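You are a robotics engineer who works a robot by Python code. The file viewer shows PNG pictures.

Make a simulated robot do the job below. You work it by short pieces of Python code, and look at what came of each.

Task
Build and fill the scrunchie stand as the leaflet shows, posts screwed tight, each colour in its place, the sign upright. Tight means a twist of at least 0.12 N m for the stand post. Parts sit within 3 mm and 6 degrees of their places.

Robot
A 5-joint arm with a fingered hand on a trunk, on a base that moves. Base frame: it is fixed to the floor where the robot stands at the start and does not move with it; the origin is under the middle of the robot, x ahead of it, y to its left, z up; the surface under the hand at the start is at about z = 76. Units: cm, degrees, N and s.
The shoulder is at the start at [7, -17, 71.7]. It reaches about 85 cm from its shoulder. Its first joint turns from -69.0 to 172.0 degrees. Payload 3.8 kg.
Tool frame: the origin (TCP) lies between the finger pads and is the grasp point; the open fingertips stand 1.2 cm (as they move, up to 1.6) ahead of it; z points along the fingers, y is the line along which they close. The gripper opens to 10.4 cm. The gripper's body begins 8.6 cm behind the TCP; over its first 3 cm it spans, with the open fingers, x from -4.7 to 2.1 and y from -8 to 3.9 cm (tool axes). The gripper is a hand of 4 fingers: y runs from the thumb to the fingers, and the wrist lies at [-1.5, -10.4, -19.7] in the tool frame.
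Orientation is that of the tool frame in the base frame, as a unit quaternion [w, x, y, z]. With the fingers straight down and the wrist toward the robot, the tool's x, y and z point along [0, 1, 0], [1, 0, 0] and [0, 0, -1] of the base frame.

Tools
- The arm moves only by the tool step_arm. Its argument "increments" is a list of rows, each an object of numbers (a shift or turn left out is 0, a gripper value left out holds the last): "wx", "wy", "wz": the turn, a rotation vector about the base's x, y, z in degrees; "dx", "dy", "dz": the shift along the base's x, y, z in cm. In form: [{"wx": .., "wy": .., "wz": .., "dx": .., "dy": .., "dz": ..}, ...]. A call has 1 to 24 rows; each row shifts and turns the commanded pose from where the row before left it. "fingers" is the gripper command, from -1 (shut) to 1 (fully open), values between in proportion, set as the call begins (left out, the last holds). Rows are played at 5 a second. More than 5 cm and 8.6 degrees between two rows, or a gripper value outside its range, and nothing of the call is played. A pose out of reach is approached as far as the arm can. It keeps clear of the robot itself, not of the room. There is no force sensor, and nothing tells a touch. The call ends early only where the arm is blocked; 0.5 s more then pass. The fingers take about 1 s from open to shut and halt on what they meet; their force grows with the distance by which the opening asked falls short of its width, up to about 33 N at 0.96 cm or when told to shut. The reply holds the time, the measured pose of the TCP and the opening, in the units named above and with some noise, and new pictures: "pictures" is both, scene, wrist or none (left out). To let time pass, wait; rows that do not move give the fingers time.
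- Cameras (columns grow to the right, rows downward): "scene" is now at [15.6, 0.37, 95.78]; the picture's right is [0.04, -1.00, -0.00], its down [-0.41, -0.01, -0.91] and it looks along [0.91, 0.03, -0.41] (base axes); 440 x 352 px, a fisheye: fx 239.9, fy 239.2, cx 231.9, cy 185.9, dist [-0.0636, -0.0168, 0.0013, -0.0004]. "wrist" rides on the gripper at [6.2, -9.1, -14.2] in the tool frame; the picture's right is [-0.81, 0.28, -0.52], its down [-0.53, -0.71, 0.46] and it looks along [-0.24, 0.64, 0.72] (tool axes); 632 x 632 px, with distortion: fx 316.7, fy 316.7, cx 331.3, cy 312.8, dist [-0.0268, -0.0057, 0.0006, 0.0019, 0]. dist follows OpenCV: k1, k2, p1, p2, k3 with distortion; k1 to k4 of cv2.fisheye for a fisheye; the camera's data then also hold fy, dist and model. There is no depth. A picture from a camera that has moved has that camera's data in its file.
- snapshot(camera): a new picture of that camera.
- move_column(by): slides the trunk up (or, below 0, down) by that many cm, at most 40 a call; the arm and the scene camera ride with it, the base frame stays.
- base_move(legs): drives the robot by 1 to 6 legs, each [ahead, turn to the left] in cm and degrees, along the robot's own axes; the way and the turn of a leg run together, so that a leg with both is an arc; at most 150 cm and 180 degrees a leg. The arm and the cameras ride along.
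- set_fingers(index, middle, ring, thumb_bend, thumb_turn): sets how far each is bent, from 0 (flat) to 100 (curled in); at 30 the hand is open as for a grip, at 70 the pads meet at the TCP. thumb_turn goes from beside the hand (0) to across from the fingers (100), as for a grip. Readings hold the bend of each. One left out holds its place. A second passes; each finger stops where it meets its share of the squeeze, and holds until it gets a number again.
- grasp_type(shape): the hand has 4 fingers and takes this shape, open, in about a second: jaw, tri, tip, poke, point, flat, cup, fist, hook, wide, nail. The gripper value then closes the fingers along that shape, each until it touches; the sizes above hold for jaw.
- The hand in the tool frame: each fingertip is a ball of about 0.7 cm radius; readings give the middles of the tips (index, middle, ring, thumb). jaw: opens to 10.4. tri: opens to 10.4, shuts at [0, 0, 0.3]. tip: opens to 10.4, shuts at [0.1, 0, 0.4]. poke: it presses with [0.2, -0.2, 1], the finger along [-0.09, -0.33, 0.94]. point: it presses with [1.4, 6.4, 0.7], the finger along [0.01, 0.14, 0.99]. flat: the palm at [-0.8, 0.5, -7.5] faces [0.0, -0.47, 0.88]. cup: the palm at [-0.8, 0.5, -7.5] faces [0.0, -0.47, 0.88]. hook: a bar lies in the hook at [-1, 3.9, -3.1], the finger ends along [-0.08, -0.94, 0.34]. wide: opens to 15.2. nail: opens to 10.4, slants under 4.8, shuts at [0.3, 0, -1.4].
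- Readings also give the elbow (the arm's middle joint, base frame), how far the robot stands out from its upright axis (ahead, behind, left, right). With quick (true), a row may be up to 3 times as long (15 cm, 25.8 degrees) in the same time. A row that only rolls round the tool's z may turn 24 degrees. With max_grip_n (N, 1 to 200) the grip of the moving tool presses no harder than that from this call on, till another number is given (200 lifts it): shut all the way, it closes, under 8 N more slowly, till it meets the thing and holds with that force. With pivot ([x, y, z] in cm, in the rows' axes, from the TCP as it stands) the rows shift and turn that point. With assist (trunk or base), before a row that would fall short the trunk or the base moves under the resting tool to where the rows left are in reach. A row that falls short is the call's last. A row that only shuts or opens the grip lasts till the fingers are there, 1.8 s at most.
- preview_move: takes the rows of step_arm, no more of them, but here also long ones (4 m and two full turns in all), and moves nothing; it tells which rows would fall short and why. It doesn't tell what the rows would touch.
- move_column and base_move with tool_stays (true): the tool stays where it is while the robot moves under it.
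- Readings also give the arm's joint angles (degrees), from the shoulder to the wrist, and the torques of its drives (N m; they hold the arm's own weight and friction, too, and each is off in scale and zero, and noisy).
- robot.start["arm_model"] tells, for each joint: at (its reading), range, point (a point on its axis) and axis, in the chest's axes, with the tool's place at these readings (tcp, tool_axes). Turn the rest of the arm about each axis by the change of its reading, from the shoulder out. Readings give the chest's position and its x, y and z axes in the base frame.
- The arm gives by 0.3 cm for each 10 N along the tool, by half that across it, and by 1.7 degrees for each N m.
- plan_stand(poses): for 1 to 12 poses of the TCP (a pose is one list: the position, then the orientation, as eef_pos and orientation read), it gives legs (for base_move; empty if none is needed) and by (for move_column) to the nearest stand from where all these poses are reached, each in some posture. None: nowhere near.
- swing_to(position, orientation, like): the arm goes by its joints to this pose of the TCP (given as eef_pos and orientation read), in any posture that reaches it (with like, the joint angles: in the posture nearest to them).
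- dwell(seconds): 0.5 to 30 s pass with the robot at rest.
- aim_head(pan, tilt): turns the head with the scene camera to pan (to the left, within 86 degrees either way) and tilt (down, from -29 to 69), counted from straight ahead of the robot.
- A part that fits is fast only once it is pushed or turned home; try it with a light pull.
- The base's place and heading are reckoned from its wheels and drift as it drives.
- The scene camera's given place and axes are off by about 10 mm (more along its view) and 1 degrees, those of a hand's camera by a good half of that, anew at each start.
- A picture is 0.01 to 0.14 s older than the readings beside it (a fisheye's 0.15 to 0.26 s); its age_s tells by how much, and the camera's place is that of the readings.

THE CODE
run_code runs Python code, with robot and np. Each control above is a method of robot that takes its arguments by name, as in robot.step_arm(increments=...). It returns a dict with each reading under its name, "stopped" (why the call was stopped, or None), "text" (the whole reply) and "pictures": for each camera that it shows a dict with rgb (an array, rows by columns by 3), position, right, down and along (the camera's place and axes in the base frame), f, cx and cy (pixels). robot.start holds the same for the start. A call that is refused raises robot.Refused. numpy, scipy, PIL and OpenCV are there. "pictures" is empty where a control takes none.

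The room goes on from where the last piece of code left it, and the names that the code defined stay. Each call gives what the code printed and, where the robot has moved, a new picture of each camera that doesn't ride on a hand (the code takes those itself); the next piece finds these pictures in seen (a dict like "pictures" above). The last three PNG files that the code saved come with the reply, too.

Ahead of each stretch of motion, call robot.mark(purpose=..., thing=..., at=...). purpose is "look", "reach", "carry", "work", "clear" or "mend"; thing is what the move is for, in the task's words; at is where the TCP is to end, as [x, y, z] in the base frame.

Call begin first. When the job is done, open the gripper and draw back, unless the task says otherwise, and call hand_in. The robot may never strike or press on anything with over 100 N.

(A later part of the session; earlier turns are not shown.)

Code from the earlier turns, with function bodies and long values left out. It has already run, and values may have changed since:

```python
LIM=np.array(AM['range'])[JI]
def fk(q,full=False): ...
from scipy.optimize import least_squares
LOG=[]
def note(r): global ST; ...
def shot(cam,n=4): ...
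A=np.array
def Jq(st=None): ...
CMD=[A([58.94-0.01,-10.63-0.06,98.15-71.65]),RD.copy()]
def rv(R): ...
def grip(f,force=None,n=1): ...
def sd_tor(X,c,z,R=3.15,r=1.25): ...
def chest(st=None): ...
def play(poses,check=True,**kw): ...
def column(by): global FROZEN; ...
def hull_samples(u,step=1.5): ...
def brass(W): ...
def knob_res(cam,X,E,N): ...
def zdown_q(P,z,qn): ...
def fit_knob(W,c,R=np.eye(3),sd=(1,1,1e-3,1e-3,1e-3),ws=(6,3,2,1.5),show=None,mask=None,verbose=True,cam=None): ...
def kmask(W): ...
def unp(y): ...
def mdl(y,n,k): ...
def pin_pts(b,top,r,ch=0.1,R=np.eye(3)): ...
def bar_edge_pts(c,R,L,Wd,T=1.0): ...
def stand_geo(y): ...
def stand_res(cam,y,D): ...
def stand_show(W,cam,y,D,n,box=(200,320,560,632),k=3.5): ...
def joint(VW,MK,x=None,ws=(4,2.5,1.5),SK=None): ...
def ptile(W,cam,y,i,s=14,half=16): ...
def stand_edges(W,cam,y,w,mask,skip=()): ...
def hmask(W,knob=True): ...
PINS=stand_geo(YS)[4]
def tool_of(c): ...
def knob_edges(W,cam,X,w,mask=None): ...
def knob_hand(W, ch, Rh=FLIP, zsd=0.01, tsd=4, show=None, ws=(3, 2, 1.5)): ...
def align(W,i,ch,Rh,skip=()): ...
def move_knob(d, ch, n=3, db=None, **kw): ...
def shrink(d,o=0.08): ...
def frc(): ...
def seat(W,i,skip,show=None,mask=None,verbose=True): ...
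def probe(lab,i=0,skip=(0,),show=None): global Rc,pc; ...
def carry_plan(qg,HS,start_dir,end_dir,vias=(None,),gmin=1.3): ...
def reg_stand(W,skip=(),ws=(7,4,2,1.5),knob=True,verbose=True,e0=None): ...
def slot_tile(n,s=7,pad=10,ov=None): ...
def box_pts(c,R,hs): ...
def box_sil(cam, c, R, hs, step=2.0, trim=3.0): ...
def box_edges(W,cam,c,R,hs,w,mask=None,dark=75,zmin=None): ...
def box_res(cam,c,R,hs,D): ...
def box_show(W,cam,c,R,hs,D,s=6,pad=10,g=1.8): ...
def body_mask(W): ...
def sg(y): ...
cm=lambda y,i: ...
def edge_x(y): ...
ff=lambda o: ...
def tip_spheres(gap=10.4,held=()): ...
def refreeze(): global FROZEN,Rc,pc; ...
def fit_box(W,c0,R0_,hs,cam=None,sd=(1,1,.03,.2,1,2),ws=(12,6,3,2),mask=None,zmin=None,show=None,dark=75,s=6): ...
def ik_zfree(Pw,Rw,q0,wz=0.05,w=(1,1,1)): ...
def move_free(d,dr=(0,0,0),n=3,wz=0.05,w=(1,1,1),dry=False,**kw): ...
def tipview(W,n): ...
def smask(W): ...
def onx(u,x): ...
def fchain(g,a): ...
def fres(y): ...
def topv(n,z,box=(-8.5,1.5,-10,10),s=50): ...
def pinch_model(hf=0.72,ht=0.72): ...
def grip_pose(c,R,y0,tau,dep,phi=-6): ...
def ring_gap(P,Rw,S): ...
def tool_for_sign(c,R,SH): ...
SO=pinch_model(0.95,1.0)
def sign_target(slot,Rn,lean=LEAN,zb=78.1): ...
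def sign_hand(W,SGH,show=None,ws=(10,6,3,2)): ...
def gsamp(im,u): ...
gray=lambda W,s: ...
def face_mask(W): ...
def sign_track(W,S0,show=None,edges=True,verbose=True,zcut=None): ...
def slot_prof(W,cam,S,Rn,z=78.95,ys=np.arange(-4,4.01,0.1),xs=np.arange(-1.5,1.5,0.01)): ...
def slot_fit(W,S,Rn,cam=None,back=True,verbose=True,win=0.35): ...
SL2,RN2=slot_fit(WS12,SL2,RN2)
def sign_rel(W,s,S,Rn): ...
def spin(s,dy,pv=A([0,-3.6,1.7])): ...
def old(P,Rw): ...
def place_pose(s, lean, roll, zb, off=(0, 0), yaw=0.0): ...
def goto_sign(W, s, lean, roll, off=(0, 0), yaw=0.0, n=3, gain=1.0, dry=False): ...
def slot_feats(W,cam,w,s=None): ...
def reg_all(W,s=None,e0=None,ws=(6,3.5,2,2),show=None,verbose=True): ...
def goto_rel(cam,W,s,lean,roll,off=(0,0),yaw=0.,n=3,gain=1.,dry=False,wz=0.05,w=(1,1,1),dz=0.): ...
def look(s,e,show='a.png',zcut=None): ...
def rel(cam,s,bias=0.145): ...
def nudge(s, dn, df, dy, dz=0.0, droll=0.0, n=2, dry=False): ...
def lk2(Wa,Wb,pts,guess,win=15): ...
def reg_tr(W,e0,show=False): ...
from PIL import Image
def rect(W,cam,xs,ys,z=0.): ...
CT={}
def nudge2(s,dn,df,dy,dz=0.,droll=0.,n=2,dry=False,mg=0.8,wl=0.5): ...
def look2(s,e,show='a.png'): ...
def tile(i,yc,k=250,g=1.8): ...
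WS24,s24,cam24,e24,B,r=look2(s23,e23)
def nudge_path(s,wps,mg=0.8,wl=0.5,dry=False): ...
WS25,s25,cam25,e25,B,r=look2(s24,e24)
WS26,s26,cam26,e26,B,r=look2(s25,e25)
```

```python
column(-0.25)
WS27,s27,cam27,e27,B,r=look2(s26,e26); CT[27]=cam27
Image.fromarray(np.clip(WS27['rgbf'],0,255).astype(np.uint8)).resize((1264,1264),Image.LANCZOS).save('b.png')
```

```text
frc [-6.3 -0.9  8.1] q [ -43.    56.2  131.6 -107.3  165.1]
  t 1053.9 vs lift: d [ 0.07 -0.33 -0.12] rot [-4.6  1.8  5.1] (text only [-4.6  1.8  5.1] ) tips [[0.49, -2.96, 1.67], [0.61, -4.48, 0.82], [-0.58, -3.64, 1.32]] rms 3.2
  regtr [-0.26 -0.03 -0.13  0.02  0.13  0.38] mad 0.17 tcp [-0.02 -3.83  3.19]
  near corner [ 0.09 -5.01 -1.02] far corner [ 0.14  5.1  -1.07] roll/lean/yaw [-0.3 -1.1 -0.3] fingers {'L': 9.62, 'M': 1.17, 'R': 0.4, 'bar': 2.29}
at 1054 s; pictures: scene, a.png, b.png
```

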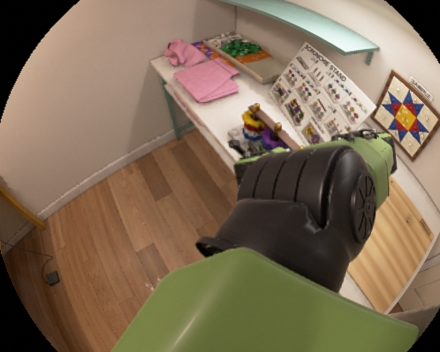

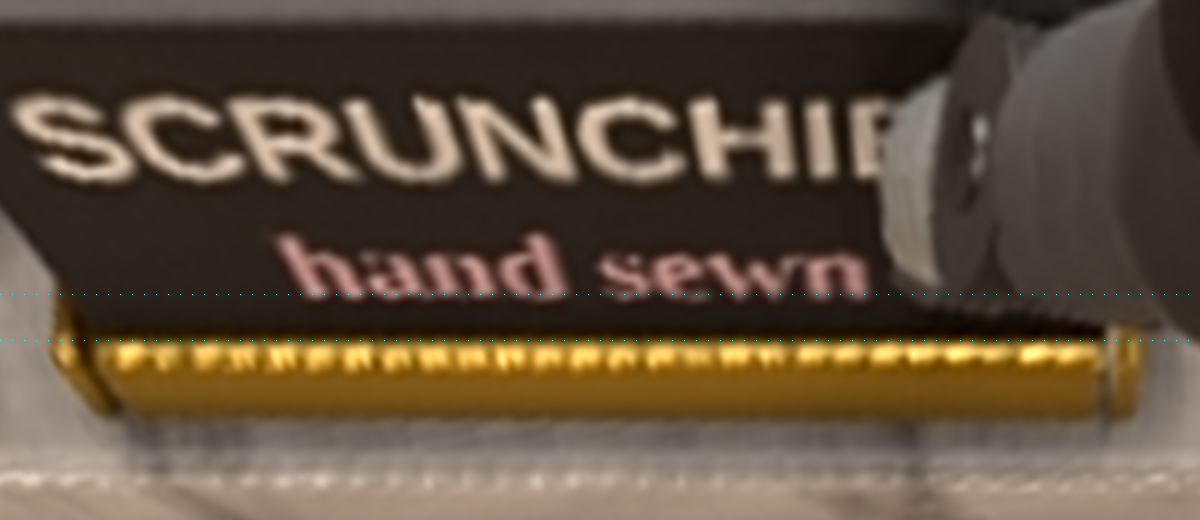

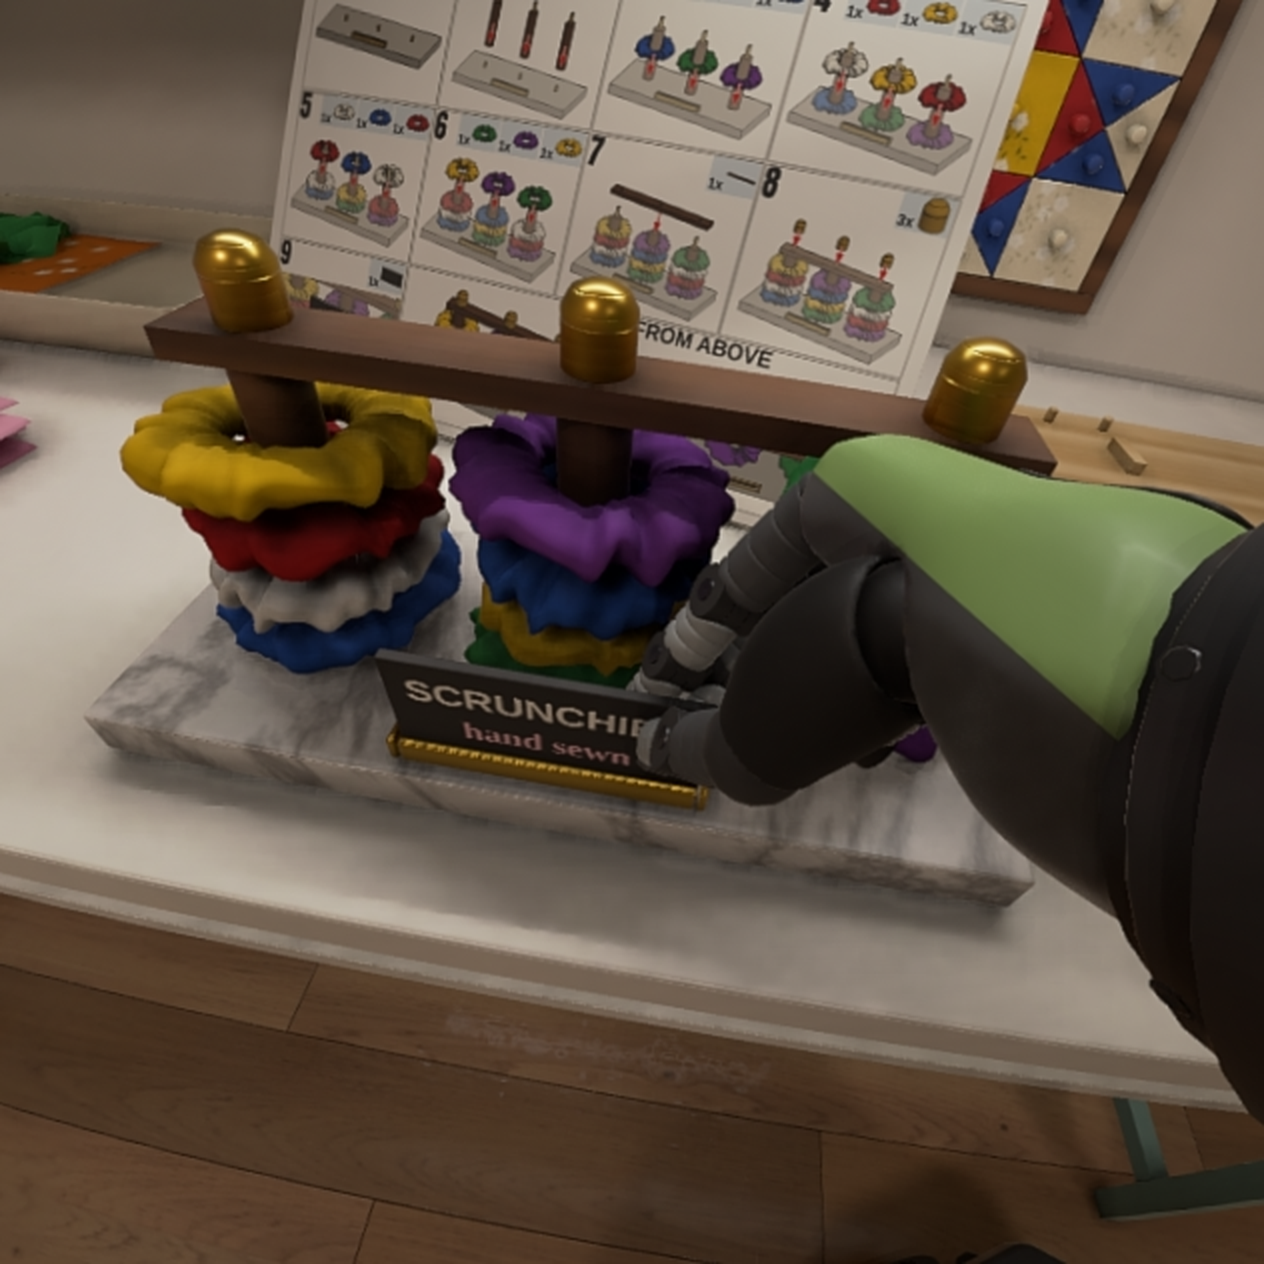

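```python
column(-0.3)
WS28,s28,cam28,e28,B,r=look2(s27,e27,show='b.png'); CT[28]=cam28
column(0.85)
WS29,s29,cam29,e29,B,r=look2(s26,e26); CT[29]=cam29
```

```text
frc [-6.7 -0.5 10.1] q [ -43.1   56.4  132.  -107.9  165.2]
  t 1054.7 vs lift: d [ 0.28 -0.33 -0.34] rot [-4.6  0.5  5. ] (text only [-4.7  0.5  5. ] ) tips [[0.56, -2.99, 1.46], [0.63, -4.64, 0.68], [-0.78, -3.82, 1.03]] rms 3.1
  regtr [-0.2  -0.05  0.05 -0.01  0.07  0.24] mad 0.18 tcp [-0.08 -3.94  2.89]
  near corner [ 0.09 -5.02 -1.01] far corner [ 0.17  5.09 -1.06] roll/lean/yaw [-0.3 -2.7 -0.4] fingers {'L': 9.72, 'M': 1.27, 'R': 0.36, 'bar': 2.4}
  frc [-0.8  0.6  1. ] q [ -42.9   56.   131.4 -107.3  164.8]
  t 1055.6 vs lift: d [ 0.16 -0.4  -0.23] rot [-5.9  1.5  5.3] (text only [-5.9  1.6  5.3] ) tips [[0.59, -2.99, 1.57], [0.66, -4.61, 0.75], [-0.69, -3.82, 1.13]] rms 3.5
  regtr [-0.29  0.07  0.02  0.02  0.15  0.25] mad 0.18 tcp [ 0.03 -3.86  3.44]
  near corner [ 0.08 -5.07 -0.51] far corner [ 0.12  5.03 -0.84] roll/lean/yaw [-1.9 -1.3 -0.2] fingers {'L': 9.65, 'M': 1.15, 'R': 0.46, 'bar': 2.22}
at 1056 s; pictures: scene, b.png, a.png
```

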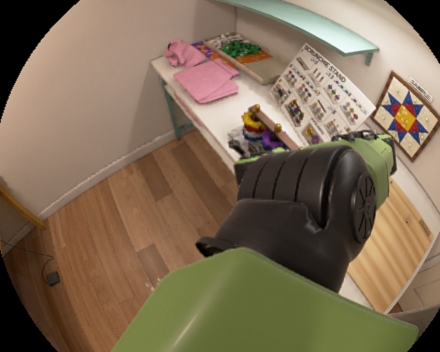

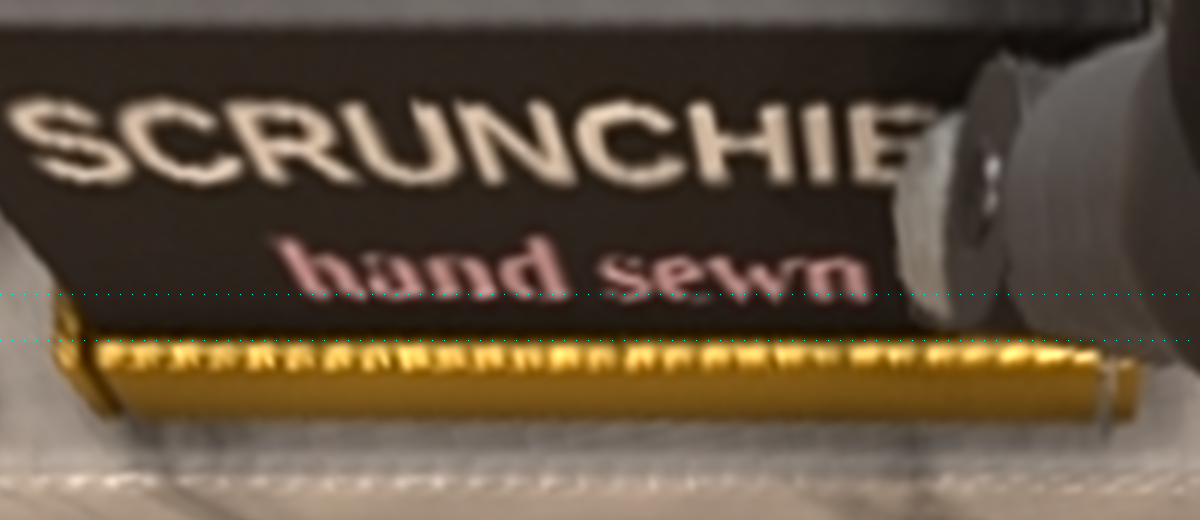

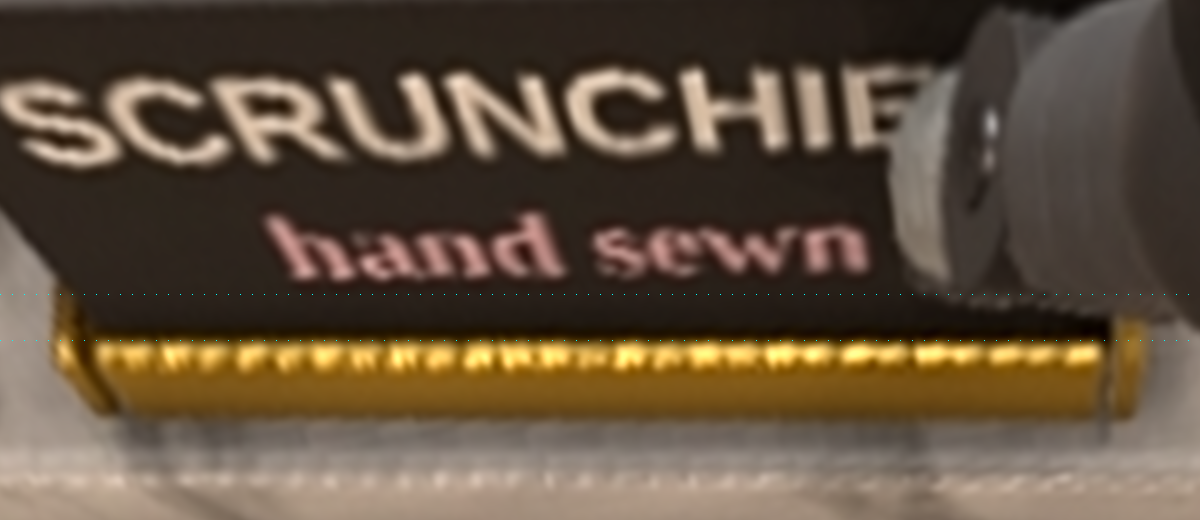

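```python
nudge_path(s29,[(0.01,0.0,0.01,-0.2,0),(0.02,0.0,0.03,-0.42,0.2),(0.02,0.0,0.03,-0.56,0.3)])
WS30,s30,cam30,e30,B,r=look2(s29,e29); CT[30]=cam30
pt,Rt=tool_of(cam30)
for dz in (0,0.5,1,2,3,4,5,6,8,10): print(dz,ring_gap(pt+[0,0,dz],Rt,SO))
print(SO[(SO[:,2]>-0.5)].round(2))
```

```text
q [ -42.4   55.6  130.6 -107.1  164.4] corners [[0.01, 0.01, -0.2], [0.0, 0.01, -0.21]] rot [-0.03  0.21  0.05]
  q [ -42.7   55.6  130.3 -106.4  164.7] corners [[0.02, 0.03, -0.42], [0.0, 0.03, -0.4]] rot [0.12 0.55 0.1 ]
  q [ -42.8   55.6  130.1 -106.   164.9] corners [[0.02, 0.03, -0.56], [0.0, 0.03, -0.53]] rot [0.19 0.75 0.09]
  frc [-0.   0.9  2.5] q [ -43.2   55.8  130.6 -105.9  165.3]
  t 1056.6 vs lift: d [ 0.25 -0.42 -0.3 ] rot [-4.7  1.9  5.3] (text only [-4.7  1.9  5.3] ) tips [[0.6, -3.0, 1.53], [0.68, -4.65, 0.76], [-0.66, -3.73, 1.06]] rms 3.5
  regtr [-0.19 -0.11 -0.07 -0.02  0.16  0.4 ] mad 0.22 tcp [ 0.12 -3.85  2.95]
  near corner [ 0.1  -4.93 -1.01] far corner [ 0.13  5.18 -1.07] roll/lean/yaw [-0.4 -0.4 -0.2] fingers {'L': 9.56, 'M': 1.03, 'R': 0.14, 'bar': 2.08}
0 {'L': 9.46, 'M': 0.8, 'R': 0.11, 'bar': 2.02}
0.5 {'L': 9.49, 'M': 0.81, 'R': 0.18, 'bar': 1.94}
1 {'L': 9.46, 'M': 0.83, 'R': 0.28, 'bar': 1.85}
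2 {'L': 9.45, 'M': 0.8, 'R': 0.45, 'bar': 1.66}
3 {'L': 9.48, 'M': 0.82, 'R': 0.8, 'bar': 1.49}
4 {'L': 9.44, 'M': 0.91, 'R': 1.4, 'bar': 1.48}
5 {'L': 9.49, 'M': 1.11, 'R': 2.03, 'bar': 1.61}
6 {'L': 9.63, 'M': 1.58, 'R': 2.65, 'bar': 1.81}
8 {'L': 10.14, 'M': 3.01, 'R': 3.9, 'bar': 2.71}
10 {'L': 10.95, 'M': 4.56, 'R': 5.22, 'bar': 3.63}
[[ 0.92  0.95  0.4   0.72]
 [ 0.92  1.09  0.16  0.73]
 [ 0.92  1.22 -0.08  0.74]
 [ 0.92  1.36 -0.33  0.75]
 [-0.9   0.95  0.4   0.72]
 [-0.9   1.09  0.16  0.73]
 [-0.9   1.22 -0.08  0.74]
 [-0.9   1.36 -0.33  0.75]
 [ 0.   -1.    0.25  0.78]]
at 1057 s; pictures: scene, a.png
```

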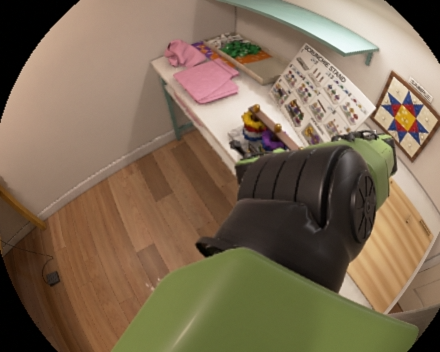

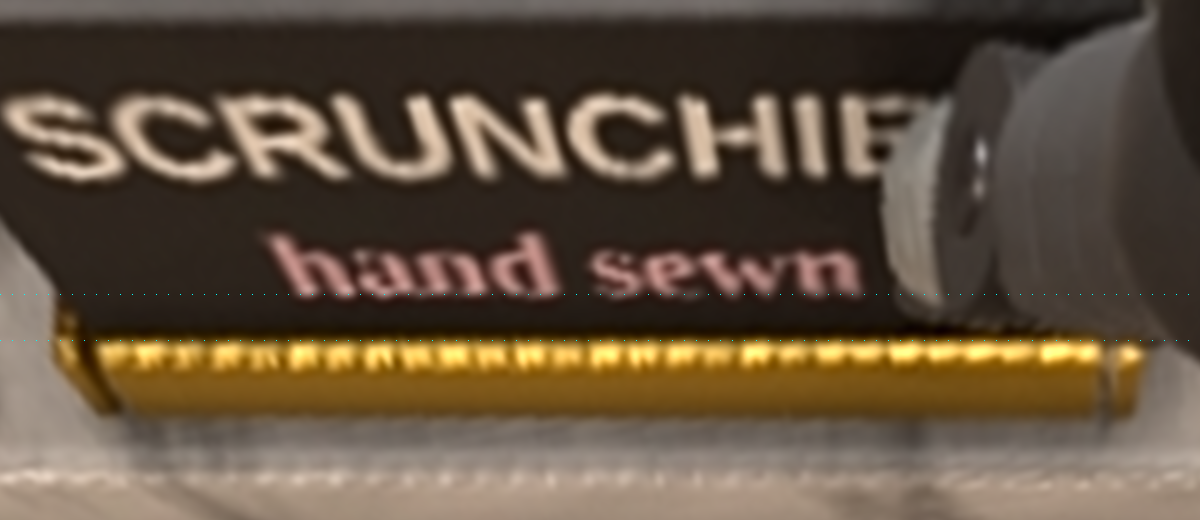

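```python
robot.mark(purpose='clear',thing='sign',at=[39.6,16.5,94.0])
grip(-0.85,n=2); print(ST['finger_gap'],ST['bend'],A(ST['fingertips']).round(2))
WS31,s31,cam31,e31,B,r=look2(s30,e30); CT[31]=cam31
Image.fromarray(np.clip(WS31['rgbf'],0,255).astype(np.uint8)[250:450,150:480]).resize((1320,800),Image.LANCZOS).save('b.png')
```

```text
0.6 [69.0, 68.0, 100.0, 67.0, 100.0] [[ 0.99  0.7   0.38]
 [-0.72  1.03  0.22]
 [-2.58 -0.38 -6.68]
 [ 0.01 -1.01  0.23]]
  frc [-1.3  1.6  1.4] q [ -43.    55.7  130.6 -106.1  165.1]
  t 1058.1 vs lift: d [ 0.22 -0.34 -0.28] rot [-4.6  4.4  5.2] (text only [-4.7  4.5  5.2] ) tips [[0.81, -2.99, 1.57], [0.98, -4.61, 0.93], [-0.97, -3.67, 1.05]] rms 3.7
  regtr [-0.15 -0.06 -0.05  0.02  0.17  0.28] mad 0.21 tcp [ 0.13 -3.78  2.98]
  near corner [ 0.08 -4.9  -1.01] far corner [ 0.14  5.21 -1.07] roll/lean/yaw [-0.3  2.  -0.3] fingers {'L': 9.5, 'M': 0.99, 'R': 0.19, 'bar': 2.1}
at 1058 s; pictures: scene, a.png, b.png
```

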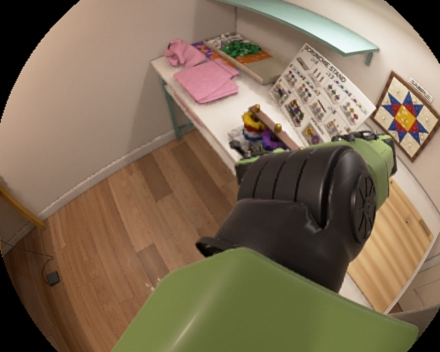

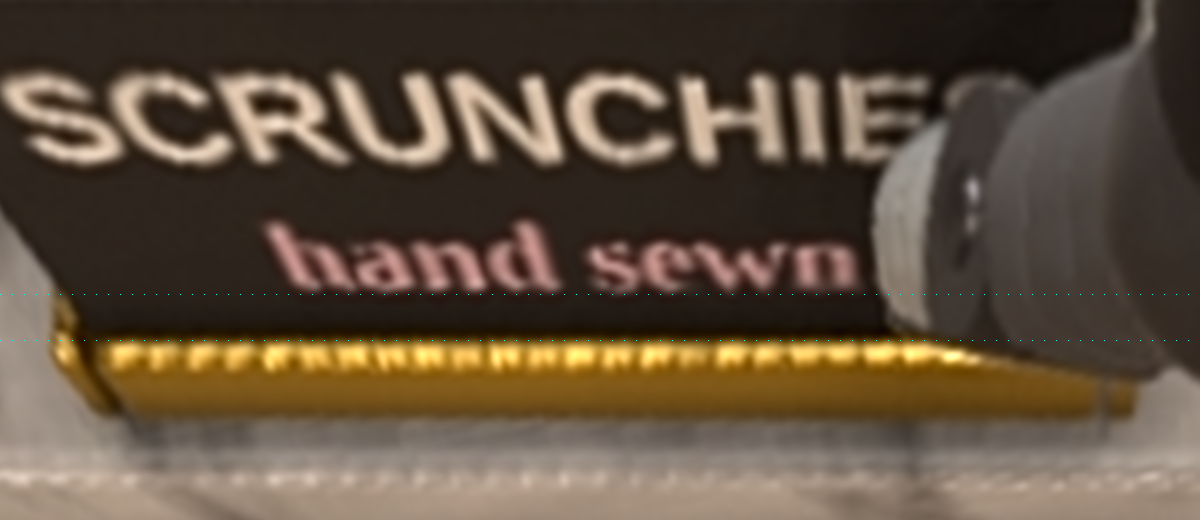

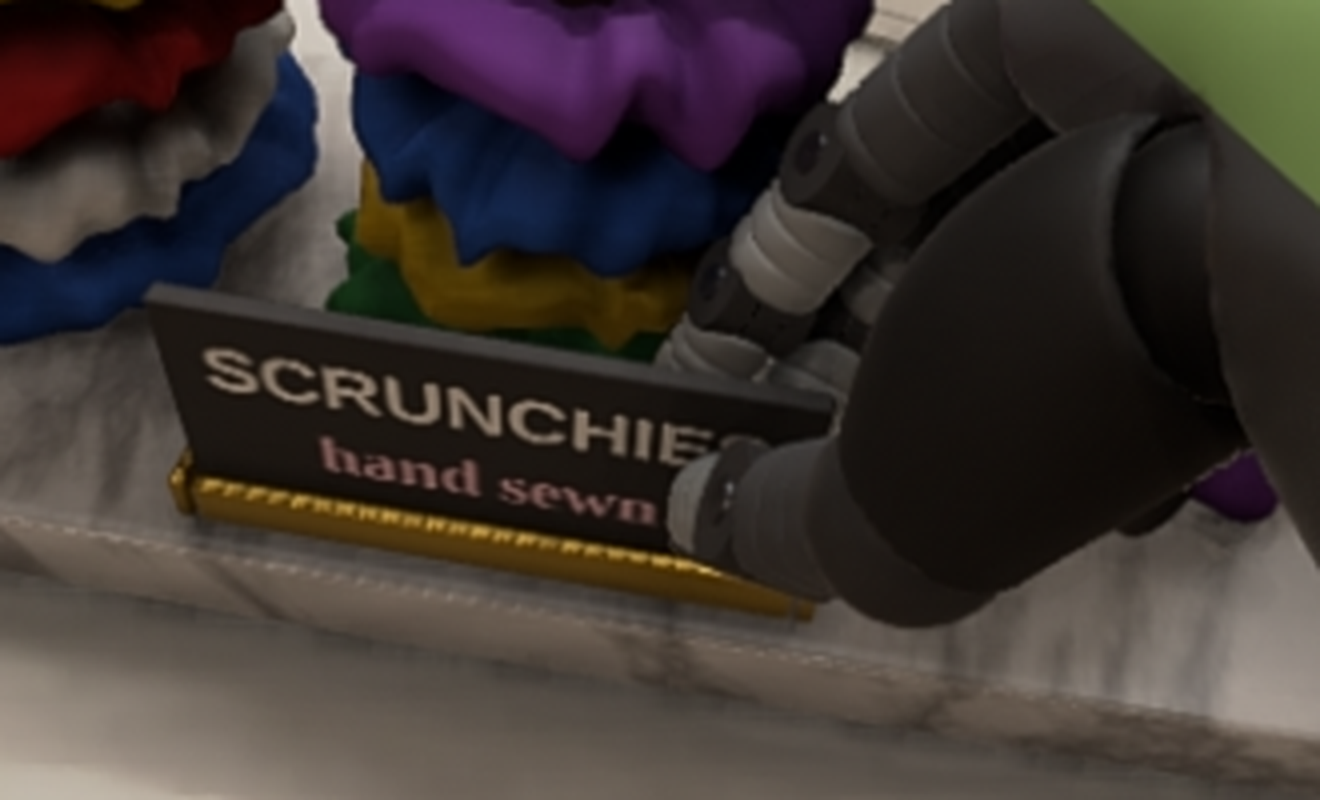

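```python
column(1.3)
pt,Rt=tool_of(cam31); sg=(s31[0]-Rt.T@A([0,0,1.3]),s31[1])
WS32,s32,cam32,e32,B,r=look2(sg,e31); CT[32]=cam32
Image.fromarray(np.clip(WS32['rgbf'],0,255).astype(np.uint8)[250:450,150:480]).resize((1320,800),Image.LANCZOS).save('b.png')
```

```text
frc [ 0.   0.3 -0.1] q [ -43.2   55.9  130.7 -106.   165.4]
  t 1059.0 vs lift: d [-0.11 -0.46  0.44] rot [-9.1  4.6  5.3] (text only [-9.1  4.6  5.3] ) tips [[0.83, -3.22, 2.13], [1.03, -4.79, 1.18], [-0.95, -3.87, 1.55]] rms 3.4
  regtr [-0.24 -0.11 -0.13 -0.02  0.23  0.22] mad 0.19 tcp [ 0.18 -3.81  4.15]
  near corner [ 0.07 -5.04 -0.24] far corner [ 0.1   5.03 -1.06] roll/lean/yaw [-4.7  2.5 -0.3] fingers {'L': 9.5, 'M': 0.96, 'R': 0.49, 'bar': 1.93}
at 1059 s; pictures: scene, a.png, b.png
```

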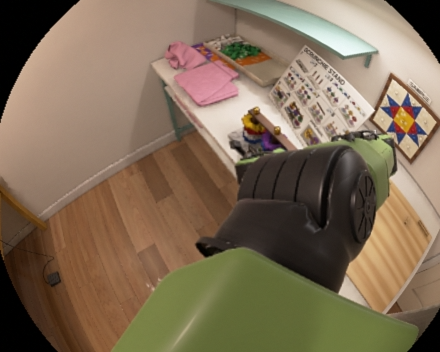

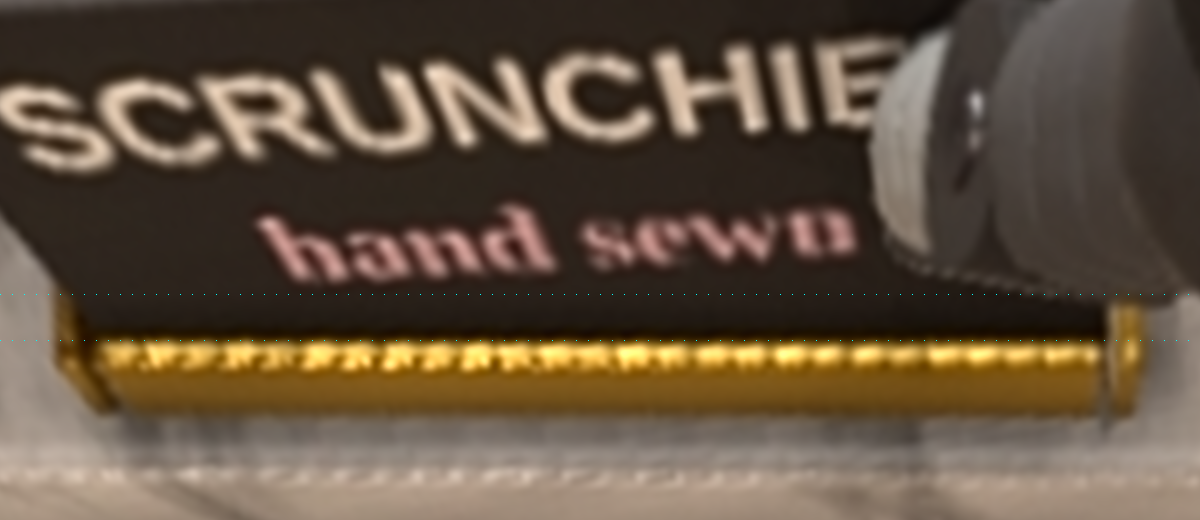

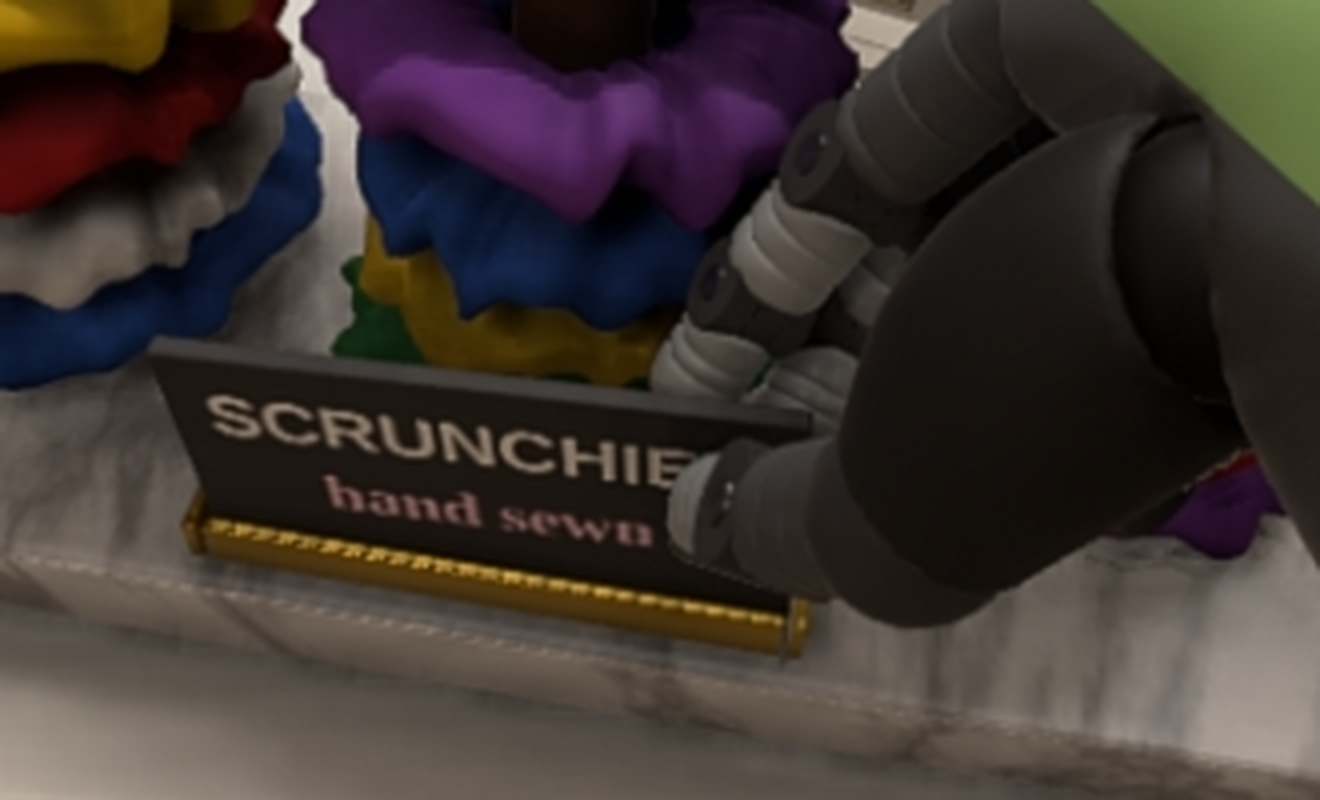

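```python
robot.mark(purpose='mend',thing='sign back down in its slot',at=[39.5,16.5,82.4])
nudge_path(s32,[(-0.04,-0.04,-0.01,-0.2,0),(-0.11,-0.11,-0.03,-0.5,0),(-0.17,-0.17,-0.05,-0.72,0),(-0.19,-0.19,-0.05,-0.84,0)])
WS33,s33,cam33,e33,B,r=look2((0.5*(s31[0]+s32[0]),s31[1]),e32); CT[33]=cam33
print(ST['bend'],A(ST['fingertips']).round(2))
print([(l['t'],l['finger_gap'],l['bend'],A(l['fingertips'])[[0,1,3],1].round(2).tolist()) for l in LOG if l.get('shape')=='tri' and 0.3<l['finger_gap']<2.2][-12:])
print(set(l.get('shape') for l in LOG))
```

```text
q [ -42.7   55.3  129.8 -105.5  164.9] corners [[-0.04, -0.01, -0.2], [-0.04, -0.01, -0.21]] rot [-0.04  0.27 -0.02]
  q [ -42.7   55.   129.4 -104.9  164.8] corners [[-0.11, -0.03, -0.5], [-0.11, -0.03, -0.52]] rot [-0.1   0.68 -0.06]
  q [ -42.6   54.7  129.2 -104.4  164.7] corners [[-0.17, -0.05, -0.72], [-0.17, -0.05, -0.75]] rot [-0.15  1.   -0.09]
  q [ -42.6   54.6  129.  -104.2  164.6] corners [[-0.19, -0.05, -0.84], [-0.19, -0.05, -0.87]] rot [-0.17  1.15 -0.1 ]
  frc [-1.1  1.2  2.6] q [ -43.3   55.1  129.6 -104.1  165.2]
  t 1060.2 vs lift: d [ 0.12 -0.35  0.09] rot [-4.5  2.8  5.2] (text only [-4.6  2.9  5.2] ) tips [[0.83, -3.08, 1.92], [0.93, -4.66, 1.02], [-0.96, -3.76, 1.45]] rms 3.5
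  regtr [-0.24 -0.11 -0.05 -0.    0.25  0.33] mad 0.24 tcp [ 0.1  -3.84  3.37]
  near corner [ 0.06 -4.88 -1.  ] far corner [ 0.11  5.23 -1.07] roll/lean/yaw [-0.4  1.5 -0.2] fingers {'L': 9.59, 'M': 1.04, 'R': 0.25, 'bar': 1.99}
[69.0, 68.0, 100.0, 67.0, 100.0] [[ 0.99  0.7   0.38]
 [-0.82  0.95  0.45]
 [-2.58 -0.38 -6.68]
 [ 0.01 -1.01  0.23]]
[(980.9, 1.7, [65.0, 65.0, 100.0, 63.0, 100.0], [1.41, 1.37, -1.48]), (981.4, 1.7, [65.0, 65.0, 100.0, 63.0, 100.0], [1.41, 1.37, -1.48]), (982.6, 1.7, [65.0, 65.0, 100.0, 63.0, 100.0], [1.41, 1.37, -1.48]), (983.1, 1.7, [65.0, 65.0, 100.0, 63.0, 100.0], [1.41, 1.37, -1.48]), (983.6, 1.7, [65.0, 65.0, 100.0, 63.0, 100.0], [1.41, 1.37, -1.48]), (984.1, 1.59, [65.0, 65.0, 100.0, 64.0, 100.0], [1.41, 1.37, -1.46]), (985.0, 1.55, [64.0, 64.0, 100.0, 64.0, 100.0], [1.54, 1.4, -1.64]), (985.9, 1.78, [65.0, 65.0, 100.0, 63.0, 100.0], [1.37, 1.42, -1.48]), (986.7, 1.57, [65.0, 65.0, 100.0, 64.0, 100.0], [1.39, 1.45, -1.48]), (1058.1, 0.6, [69.0, 68.0, 100.0, 67.0, 100.0], [0.7, 1.03, -1.01]), (1059.0, 0.47, [69.0, 68.0, 100.0, 67.0, 100.0], [0.7, 1.04, -1.01]), (1060.2, 0.47, [69.0, 68.0, 100.0, 67.0, 100.0], [0.7, 0.95, -1.01])]
{'tip', 'jaw', 'fingers', 'tri'}
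at 1060 s; pictures: scene, a.png
```

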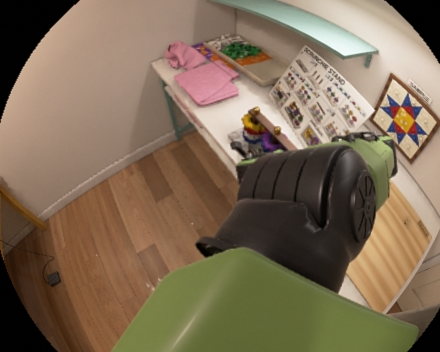

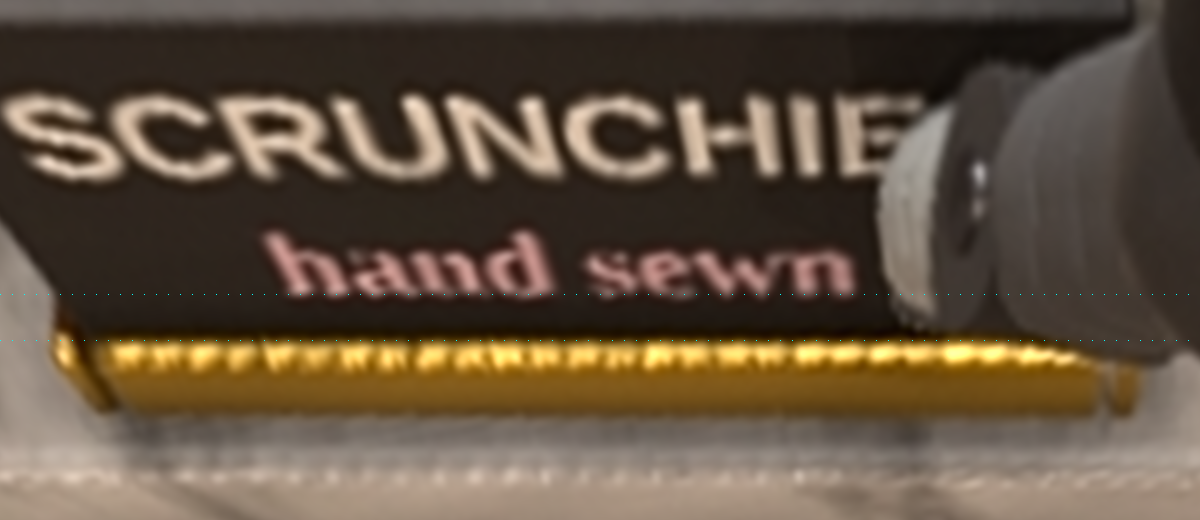

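```python
prev=None
for i,l in enumerate(LOG):
    if l.get('shape')=='fingers' and (LOG[i-1].get('shape')!='fingers' or l['bend']!=LOG[i-1]['bend']) :
        if LOG[i-1].get('shape')!='fingers': m=LOG[i-1]; print('   from',m['shape'],m['bend'],A(m['fingertips'])[[0,1,3]].round(2).tolist())
        print(l['t'],l['bend'],A(l['fingertips'])[[0,1,3]].round(2).tolist())
pt,Rt=tool_of(cam33)
for d in (0,0.25,0.45,0.6):
    S_=SO.copy(); fg=(S_[:,1]>0.5)&(S_[:,2]>-8.3)&(S_[:,0]>-1.5); S_[fg,1]+=d*(S_[fg,2]+8.3)/8.7
    print(d,[ring_gap(pt+[0,0,dz],Rt,S_) for dz in (0,1,2)])
X=pt+SO[:,:3]@Rt.T; d=np.min([sd_tor(X,PINS[2][:2],z)-SO[:,3] for z in (79.3,81.5,83.75,86.0)],0)
for i in np.argsort(d)[:8]: print(i,SO[i].round(2),X[i].round(2),d[i].round(2))
```

```text
from tri [53.0, 53.0, 95.0, 54.0, 100.0] [[0.89, 2.94, 0.4], [-0.89, 2.96, 0.36], [0.04, -3.07, 0.31]]
868.9 [56.0, 28.0, 95.0, 50.0, 100.0] [[0.56, 2.54, 0.36], [-1.08, 6.16, 0.4], [-0.03, -3.2, 0.33]]
870.1 [56.0, 27.0, 95.0, 49.0, 100.0] [[0.56, 2.54, 0.36], [-1.09, 6.39, 0.45], [-0.03, -3.2, 0.33]]
871.4 [52.0, 27.0, 95.0, 73.0, 100.0] [[0.89, 2.7, 0.57], [-1.09, 6.39, 0.45], [0.12, -0.89, 0.44]]
872.8 [51.0, 27.0, 95.0, 76.0, 100.0] [[0.91, 2.98, 0.65], [-1.09, 6.39, 0.45], [-0.09, -0.64, 0.42]]
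875.1 [59.0, 51.0, 95.0, 66.0, 100.0] [[0.77, 1.97, 0.6], [-1.16, 3.02, 0.53], [-0.09, -1.85, 0.4]]
0 [{'L': 9.48, 'M': 0.79, 'R': 0.14, 'bar': 1.88}, {'L': 9.45, 'M': 0.8, 'R': 0.32, 'bar': 1.72}, {'L': 9.46, 'M': 0.78, 'R': 0.54, 'bar': 1.56}]
0.25 [{'L': 9.43, 'M': 0.65, 'R': 0.06, 'bar': 1.82}, {'L': 9.39, 'M': 0.7, 'R': 0.22, 'bar': 1.61}, {'L': 9.41, 'M': 0.66, 'R': 0.44, 'bar': 1.44}]
0.45 [{'L': 9.39, 'M': 0.55, 'R': -0.01, 'bar': 1.77}, {'L': 9.35, 'M': 0.56, 'R': 0.14, 'bar': 1.53}, {'L': 9.37, 'M': 0.55, 'R': 0.36, 'bar': 1.34}]
0.6 [{'L': 9.36, 'M': 0.46, 'R': -0.07, 'bar': 1.72}, {'L': 9.32, 'M': 0.46, 'R': 0.08, 'bar': 1.47}, {'L': 9.34, 'M': 0.47, 'R': 0.29, 'bar': 1.26}]
37 [-0.8   2.85 -4.63  0.94] [41.99 13.57 86.19] 0.14
38 [-0.76  2.78 -5.38  0.98] [41.88 13.27 86.86] 0.19
43 [-2.59  2.12 -6.72  1.05] [41.09 11.06 87.17] 0.25
36 [-0.85  2.91 -3.89  0.9 ] [42.11 13.87 85.52] 0.31
44 [-2.58  1.75 -5.75  1.  ] [40.79 11.54 86.29] 0.41
39 [-0.71  2.72 -6.12  1.02] [41.76 12.97 87.54] 0.42
42 [-2.6  2.5 -7.7  1.1] [41.39 10.57 88.04] 0.46
57 [-2.9  2.2 -8.6  1.8] [41.03  9.91 88.68] 0.5
at 1060 s; pictures: none, as the robot has not moved
```

```python
robot.mark(purpose='clear',thing='sign',at=[39.6,16.5,94.0])
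note(robot.set_fingers(index=64,thumb_bend=61)); print(ST['finger_gap'],ST['bend'],A(ST['fingertips']).round(2))
WS34,s34,cam34,e34,B,r=look2(s33,e33); CT[34]=cam34
Image.fromarray(np.clip(WS34['rgbf'],0,255).astype(np.uint8)[250:450,150:480]).resize((1320,800),Image.LANCZOS).save('b.png')
```

```text
1.94 [64.0, 70.0, 100.0, 62.0, 100.0] [[ 0.69  1.45  0.39]
 [-0.75  0.91  0.37]
 [-2.58 -0.38 -6.68]
 [-0.16 -1.87  0.24]]
  frc [-0.9  1.6  1.4] q [ -43.2   55.1  129.6 -104.2  165.2]
  t 1061.1 vs lift: d [ 0.1  -0.42  0.08] rot [-4.5  2.   5.2] (text only [-4.5  2.   5.2] ) tips [[1.64, -3.42, 1.81], [0.97, -4.62, 1.11], [-1.74, -3.77, 1.32]] rms 3.3
  regtr [-0.23 -0.11 -0.06 -0.    0.26  0.37] mad 0.24 tcp [ 0.13 -3.83  3.37]
  near corner [ 0.07 -4.88 -1.  ] far corner [ 0.11  5.22 -1.08] roll/lean/yaw [-0.4  0.6 -0.2] fingers {'L': 9.56, 'M': 1.01, 'R': 0.23, 'bar': 1.96}
at 1061 s; pictures: scene, a.png, b.png
```

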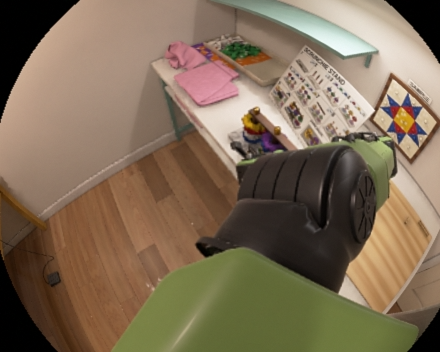

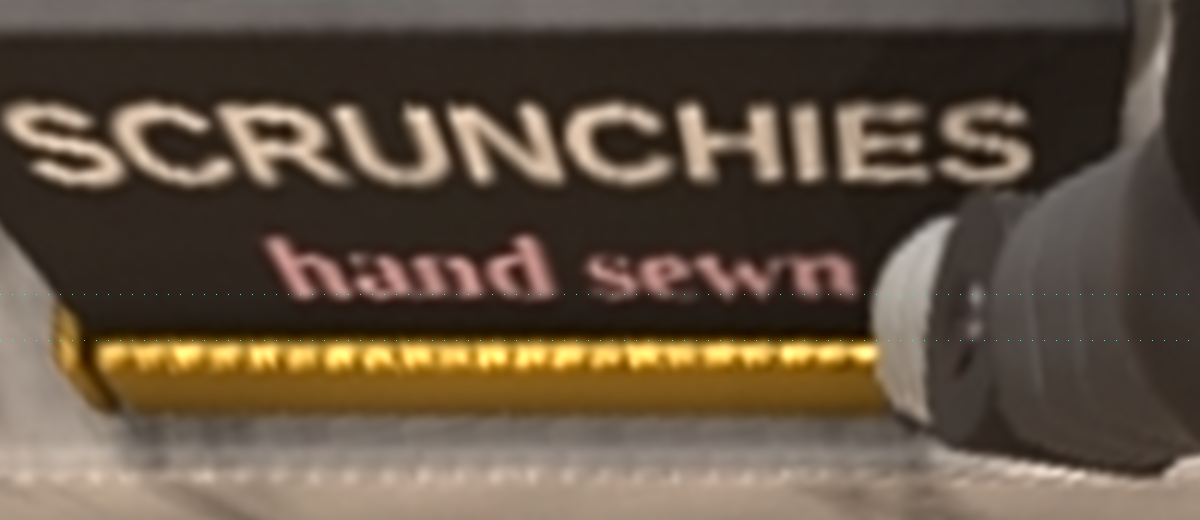

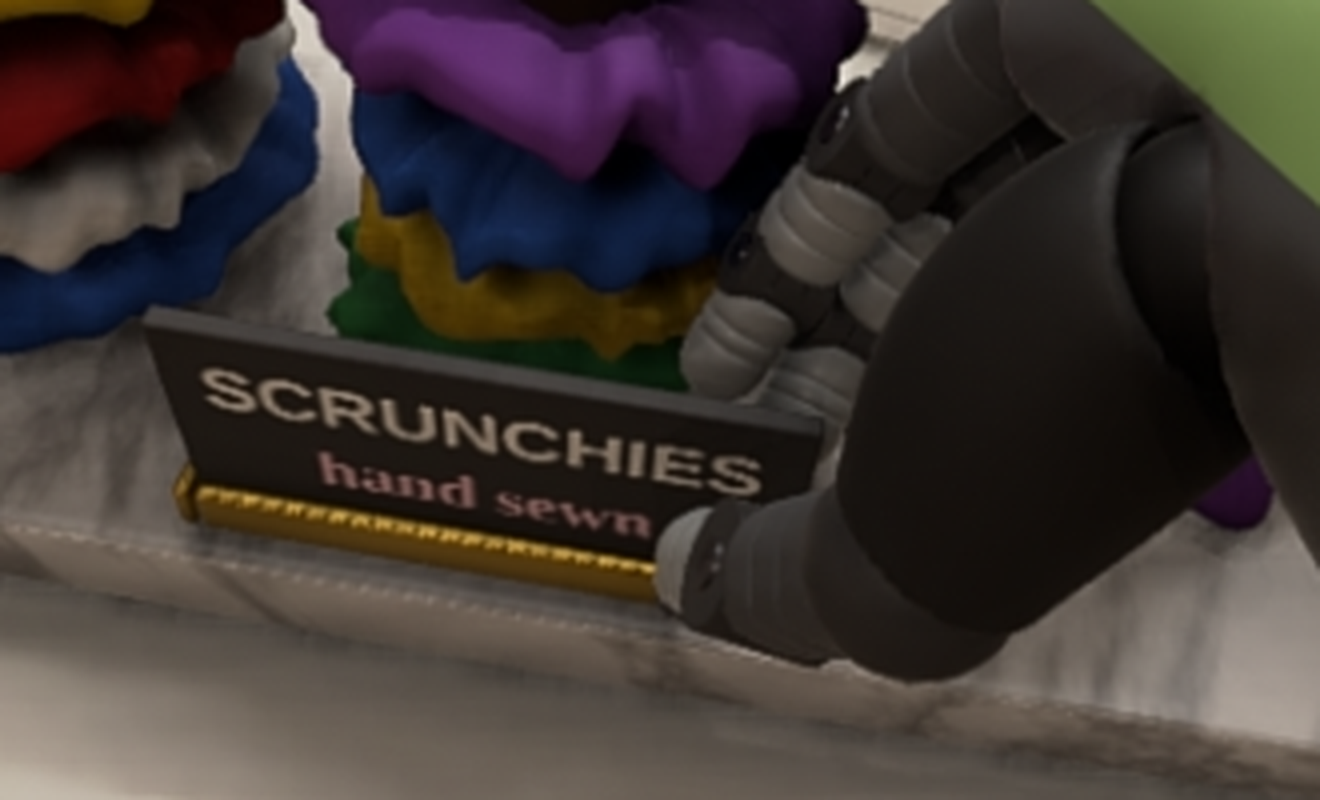

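```python
column(11.0)
WS35=shot('wrist',8); print(frc(),A(ST['eef_pos']).round(2))
Image.fromarray(np.clip(WS35['rgbf'],0,255).astype(np.uint8)).resize((1264,1264),Image.LANCZOS).save('a.png')
```

```text
[-1.   0.6  1.6] [39.73 16.48 93.32]
at 1063 s; pictures: scene, a.png
```

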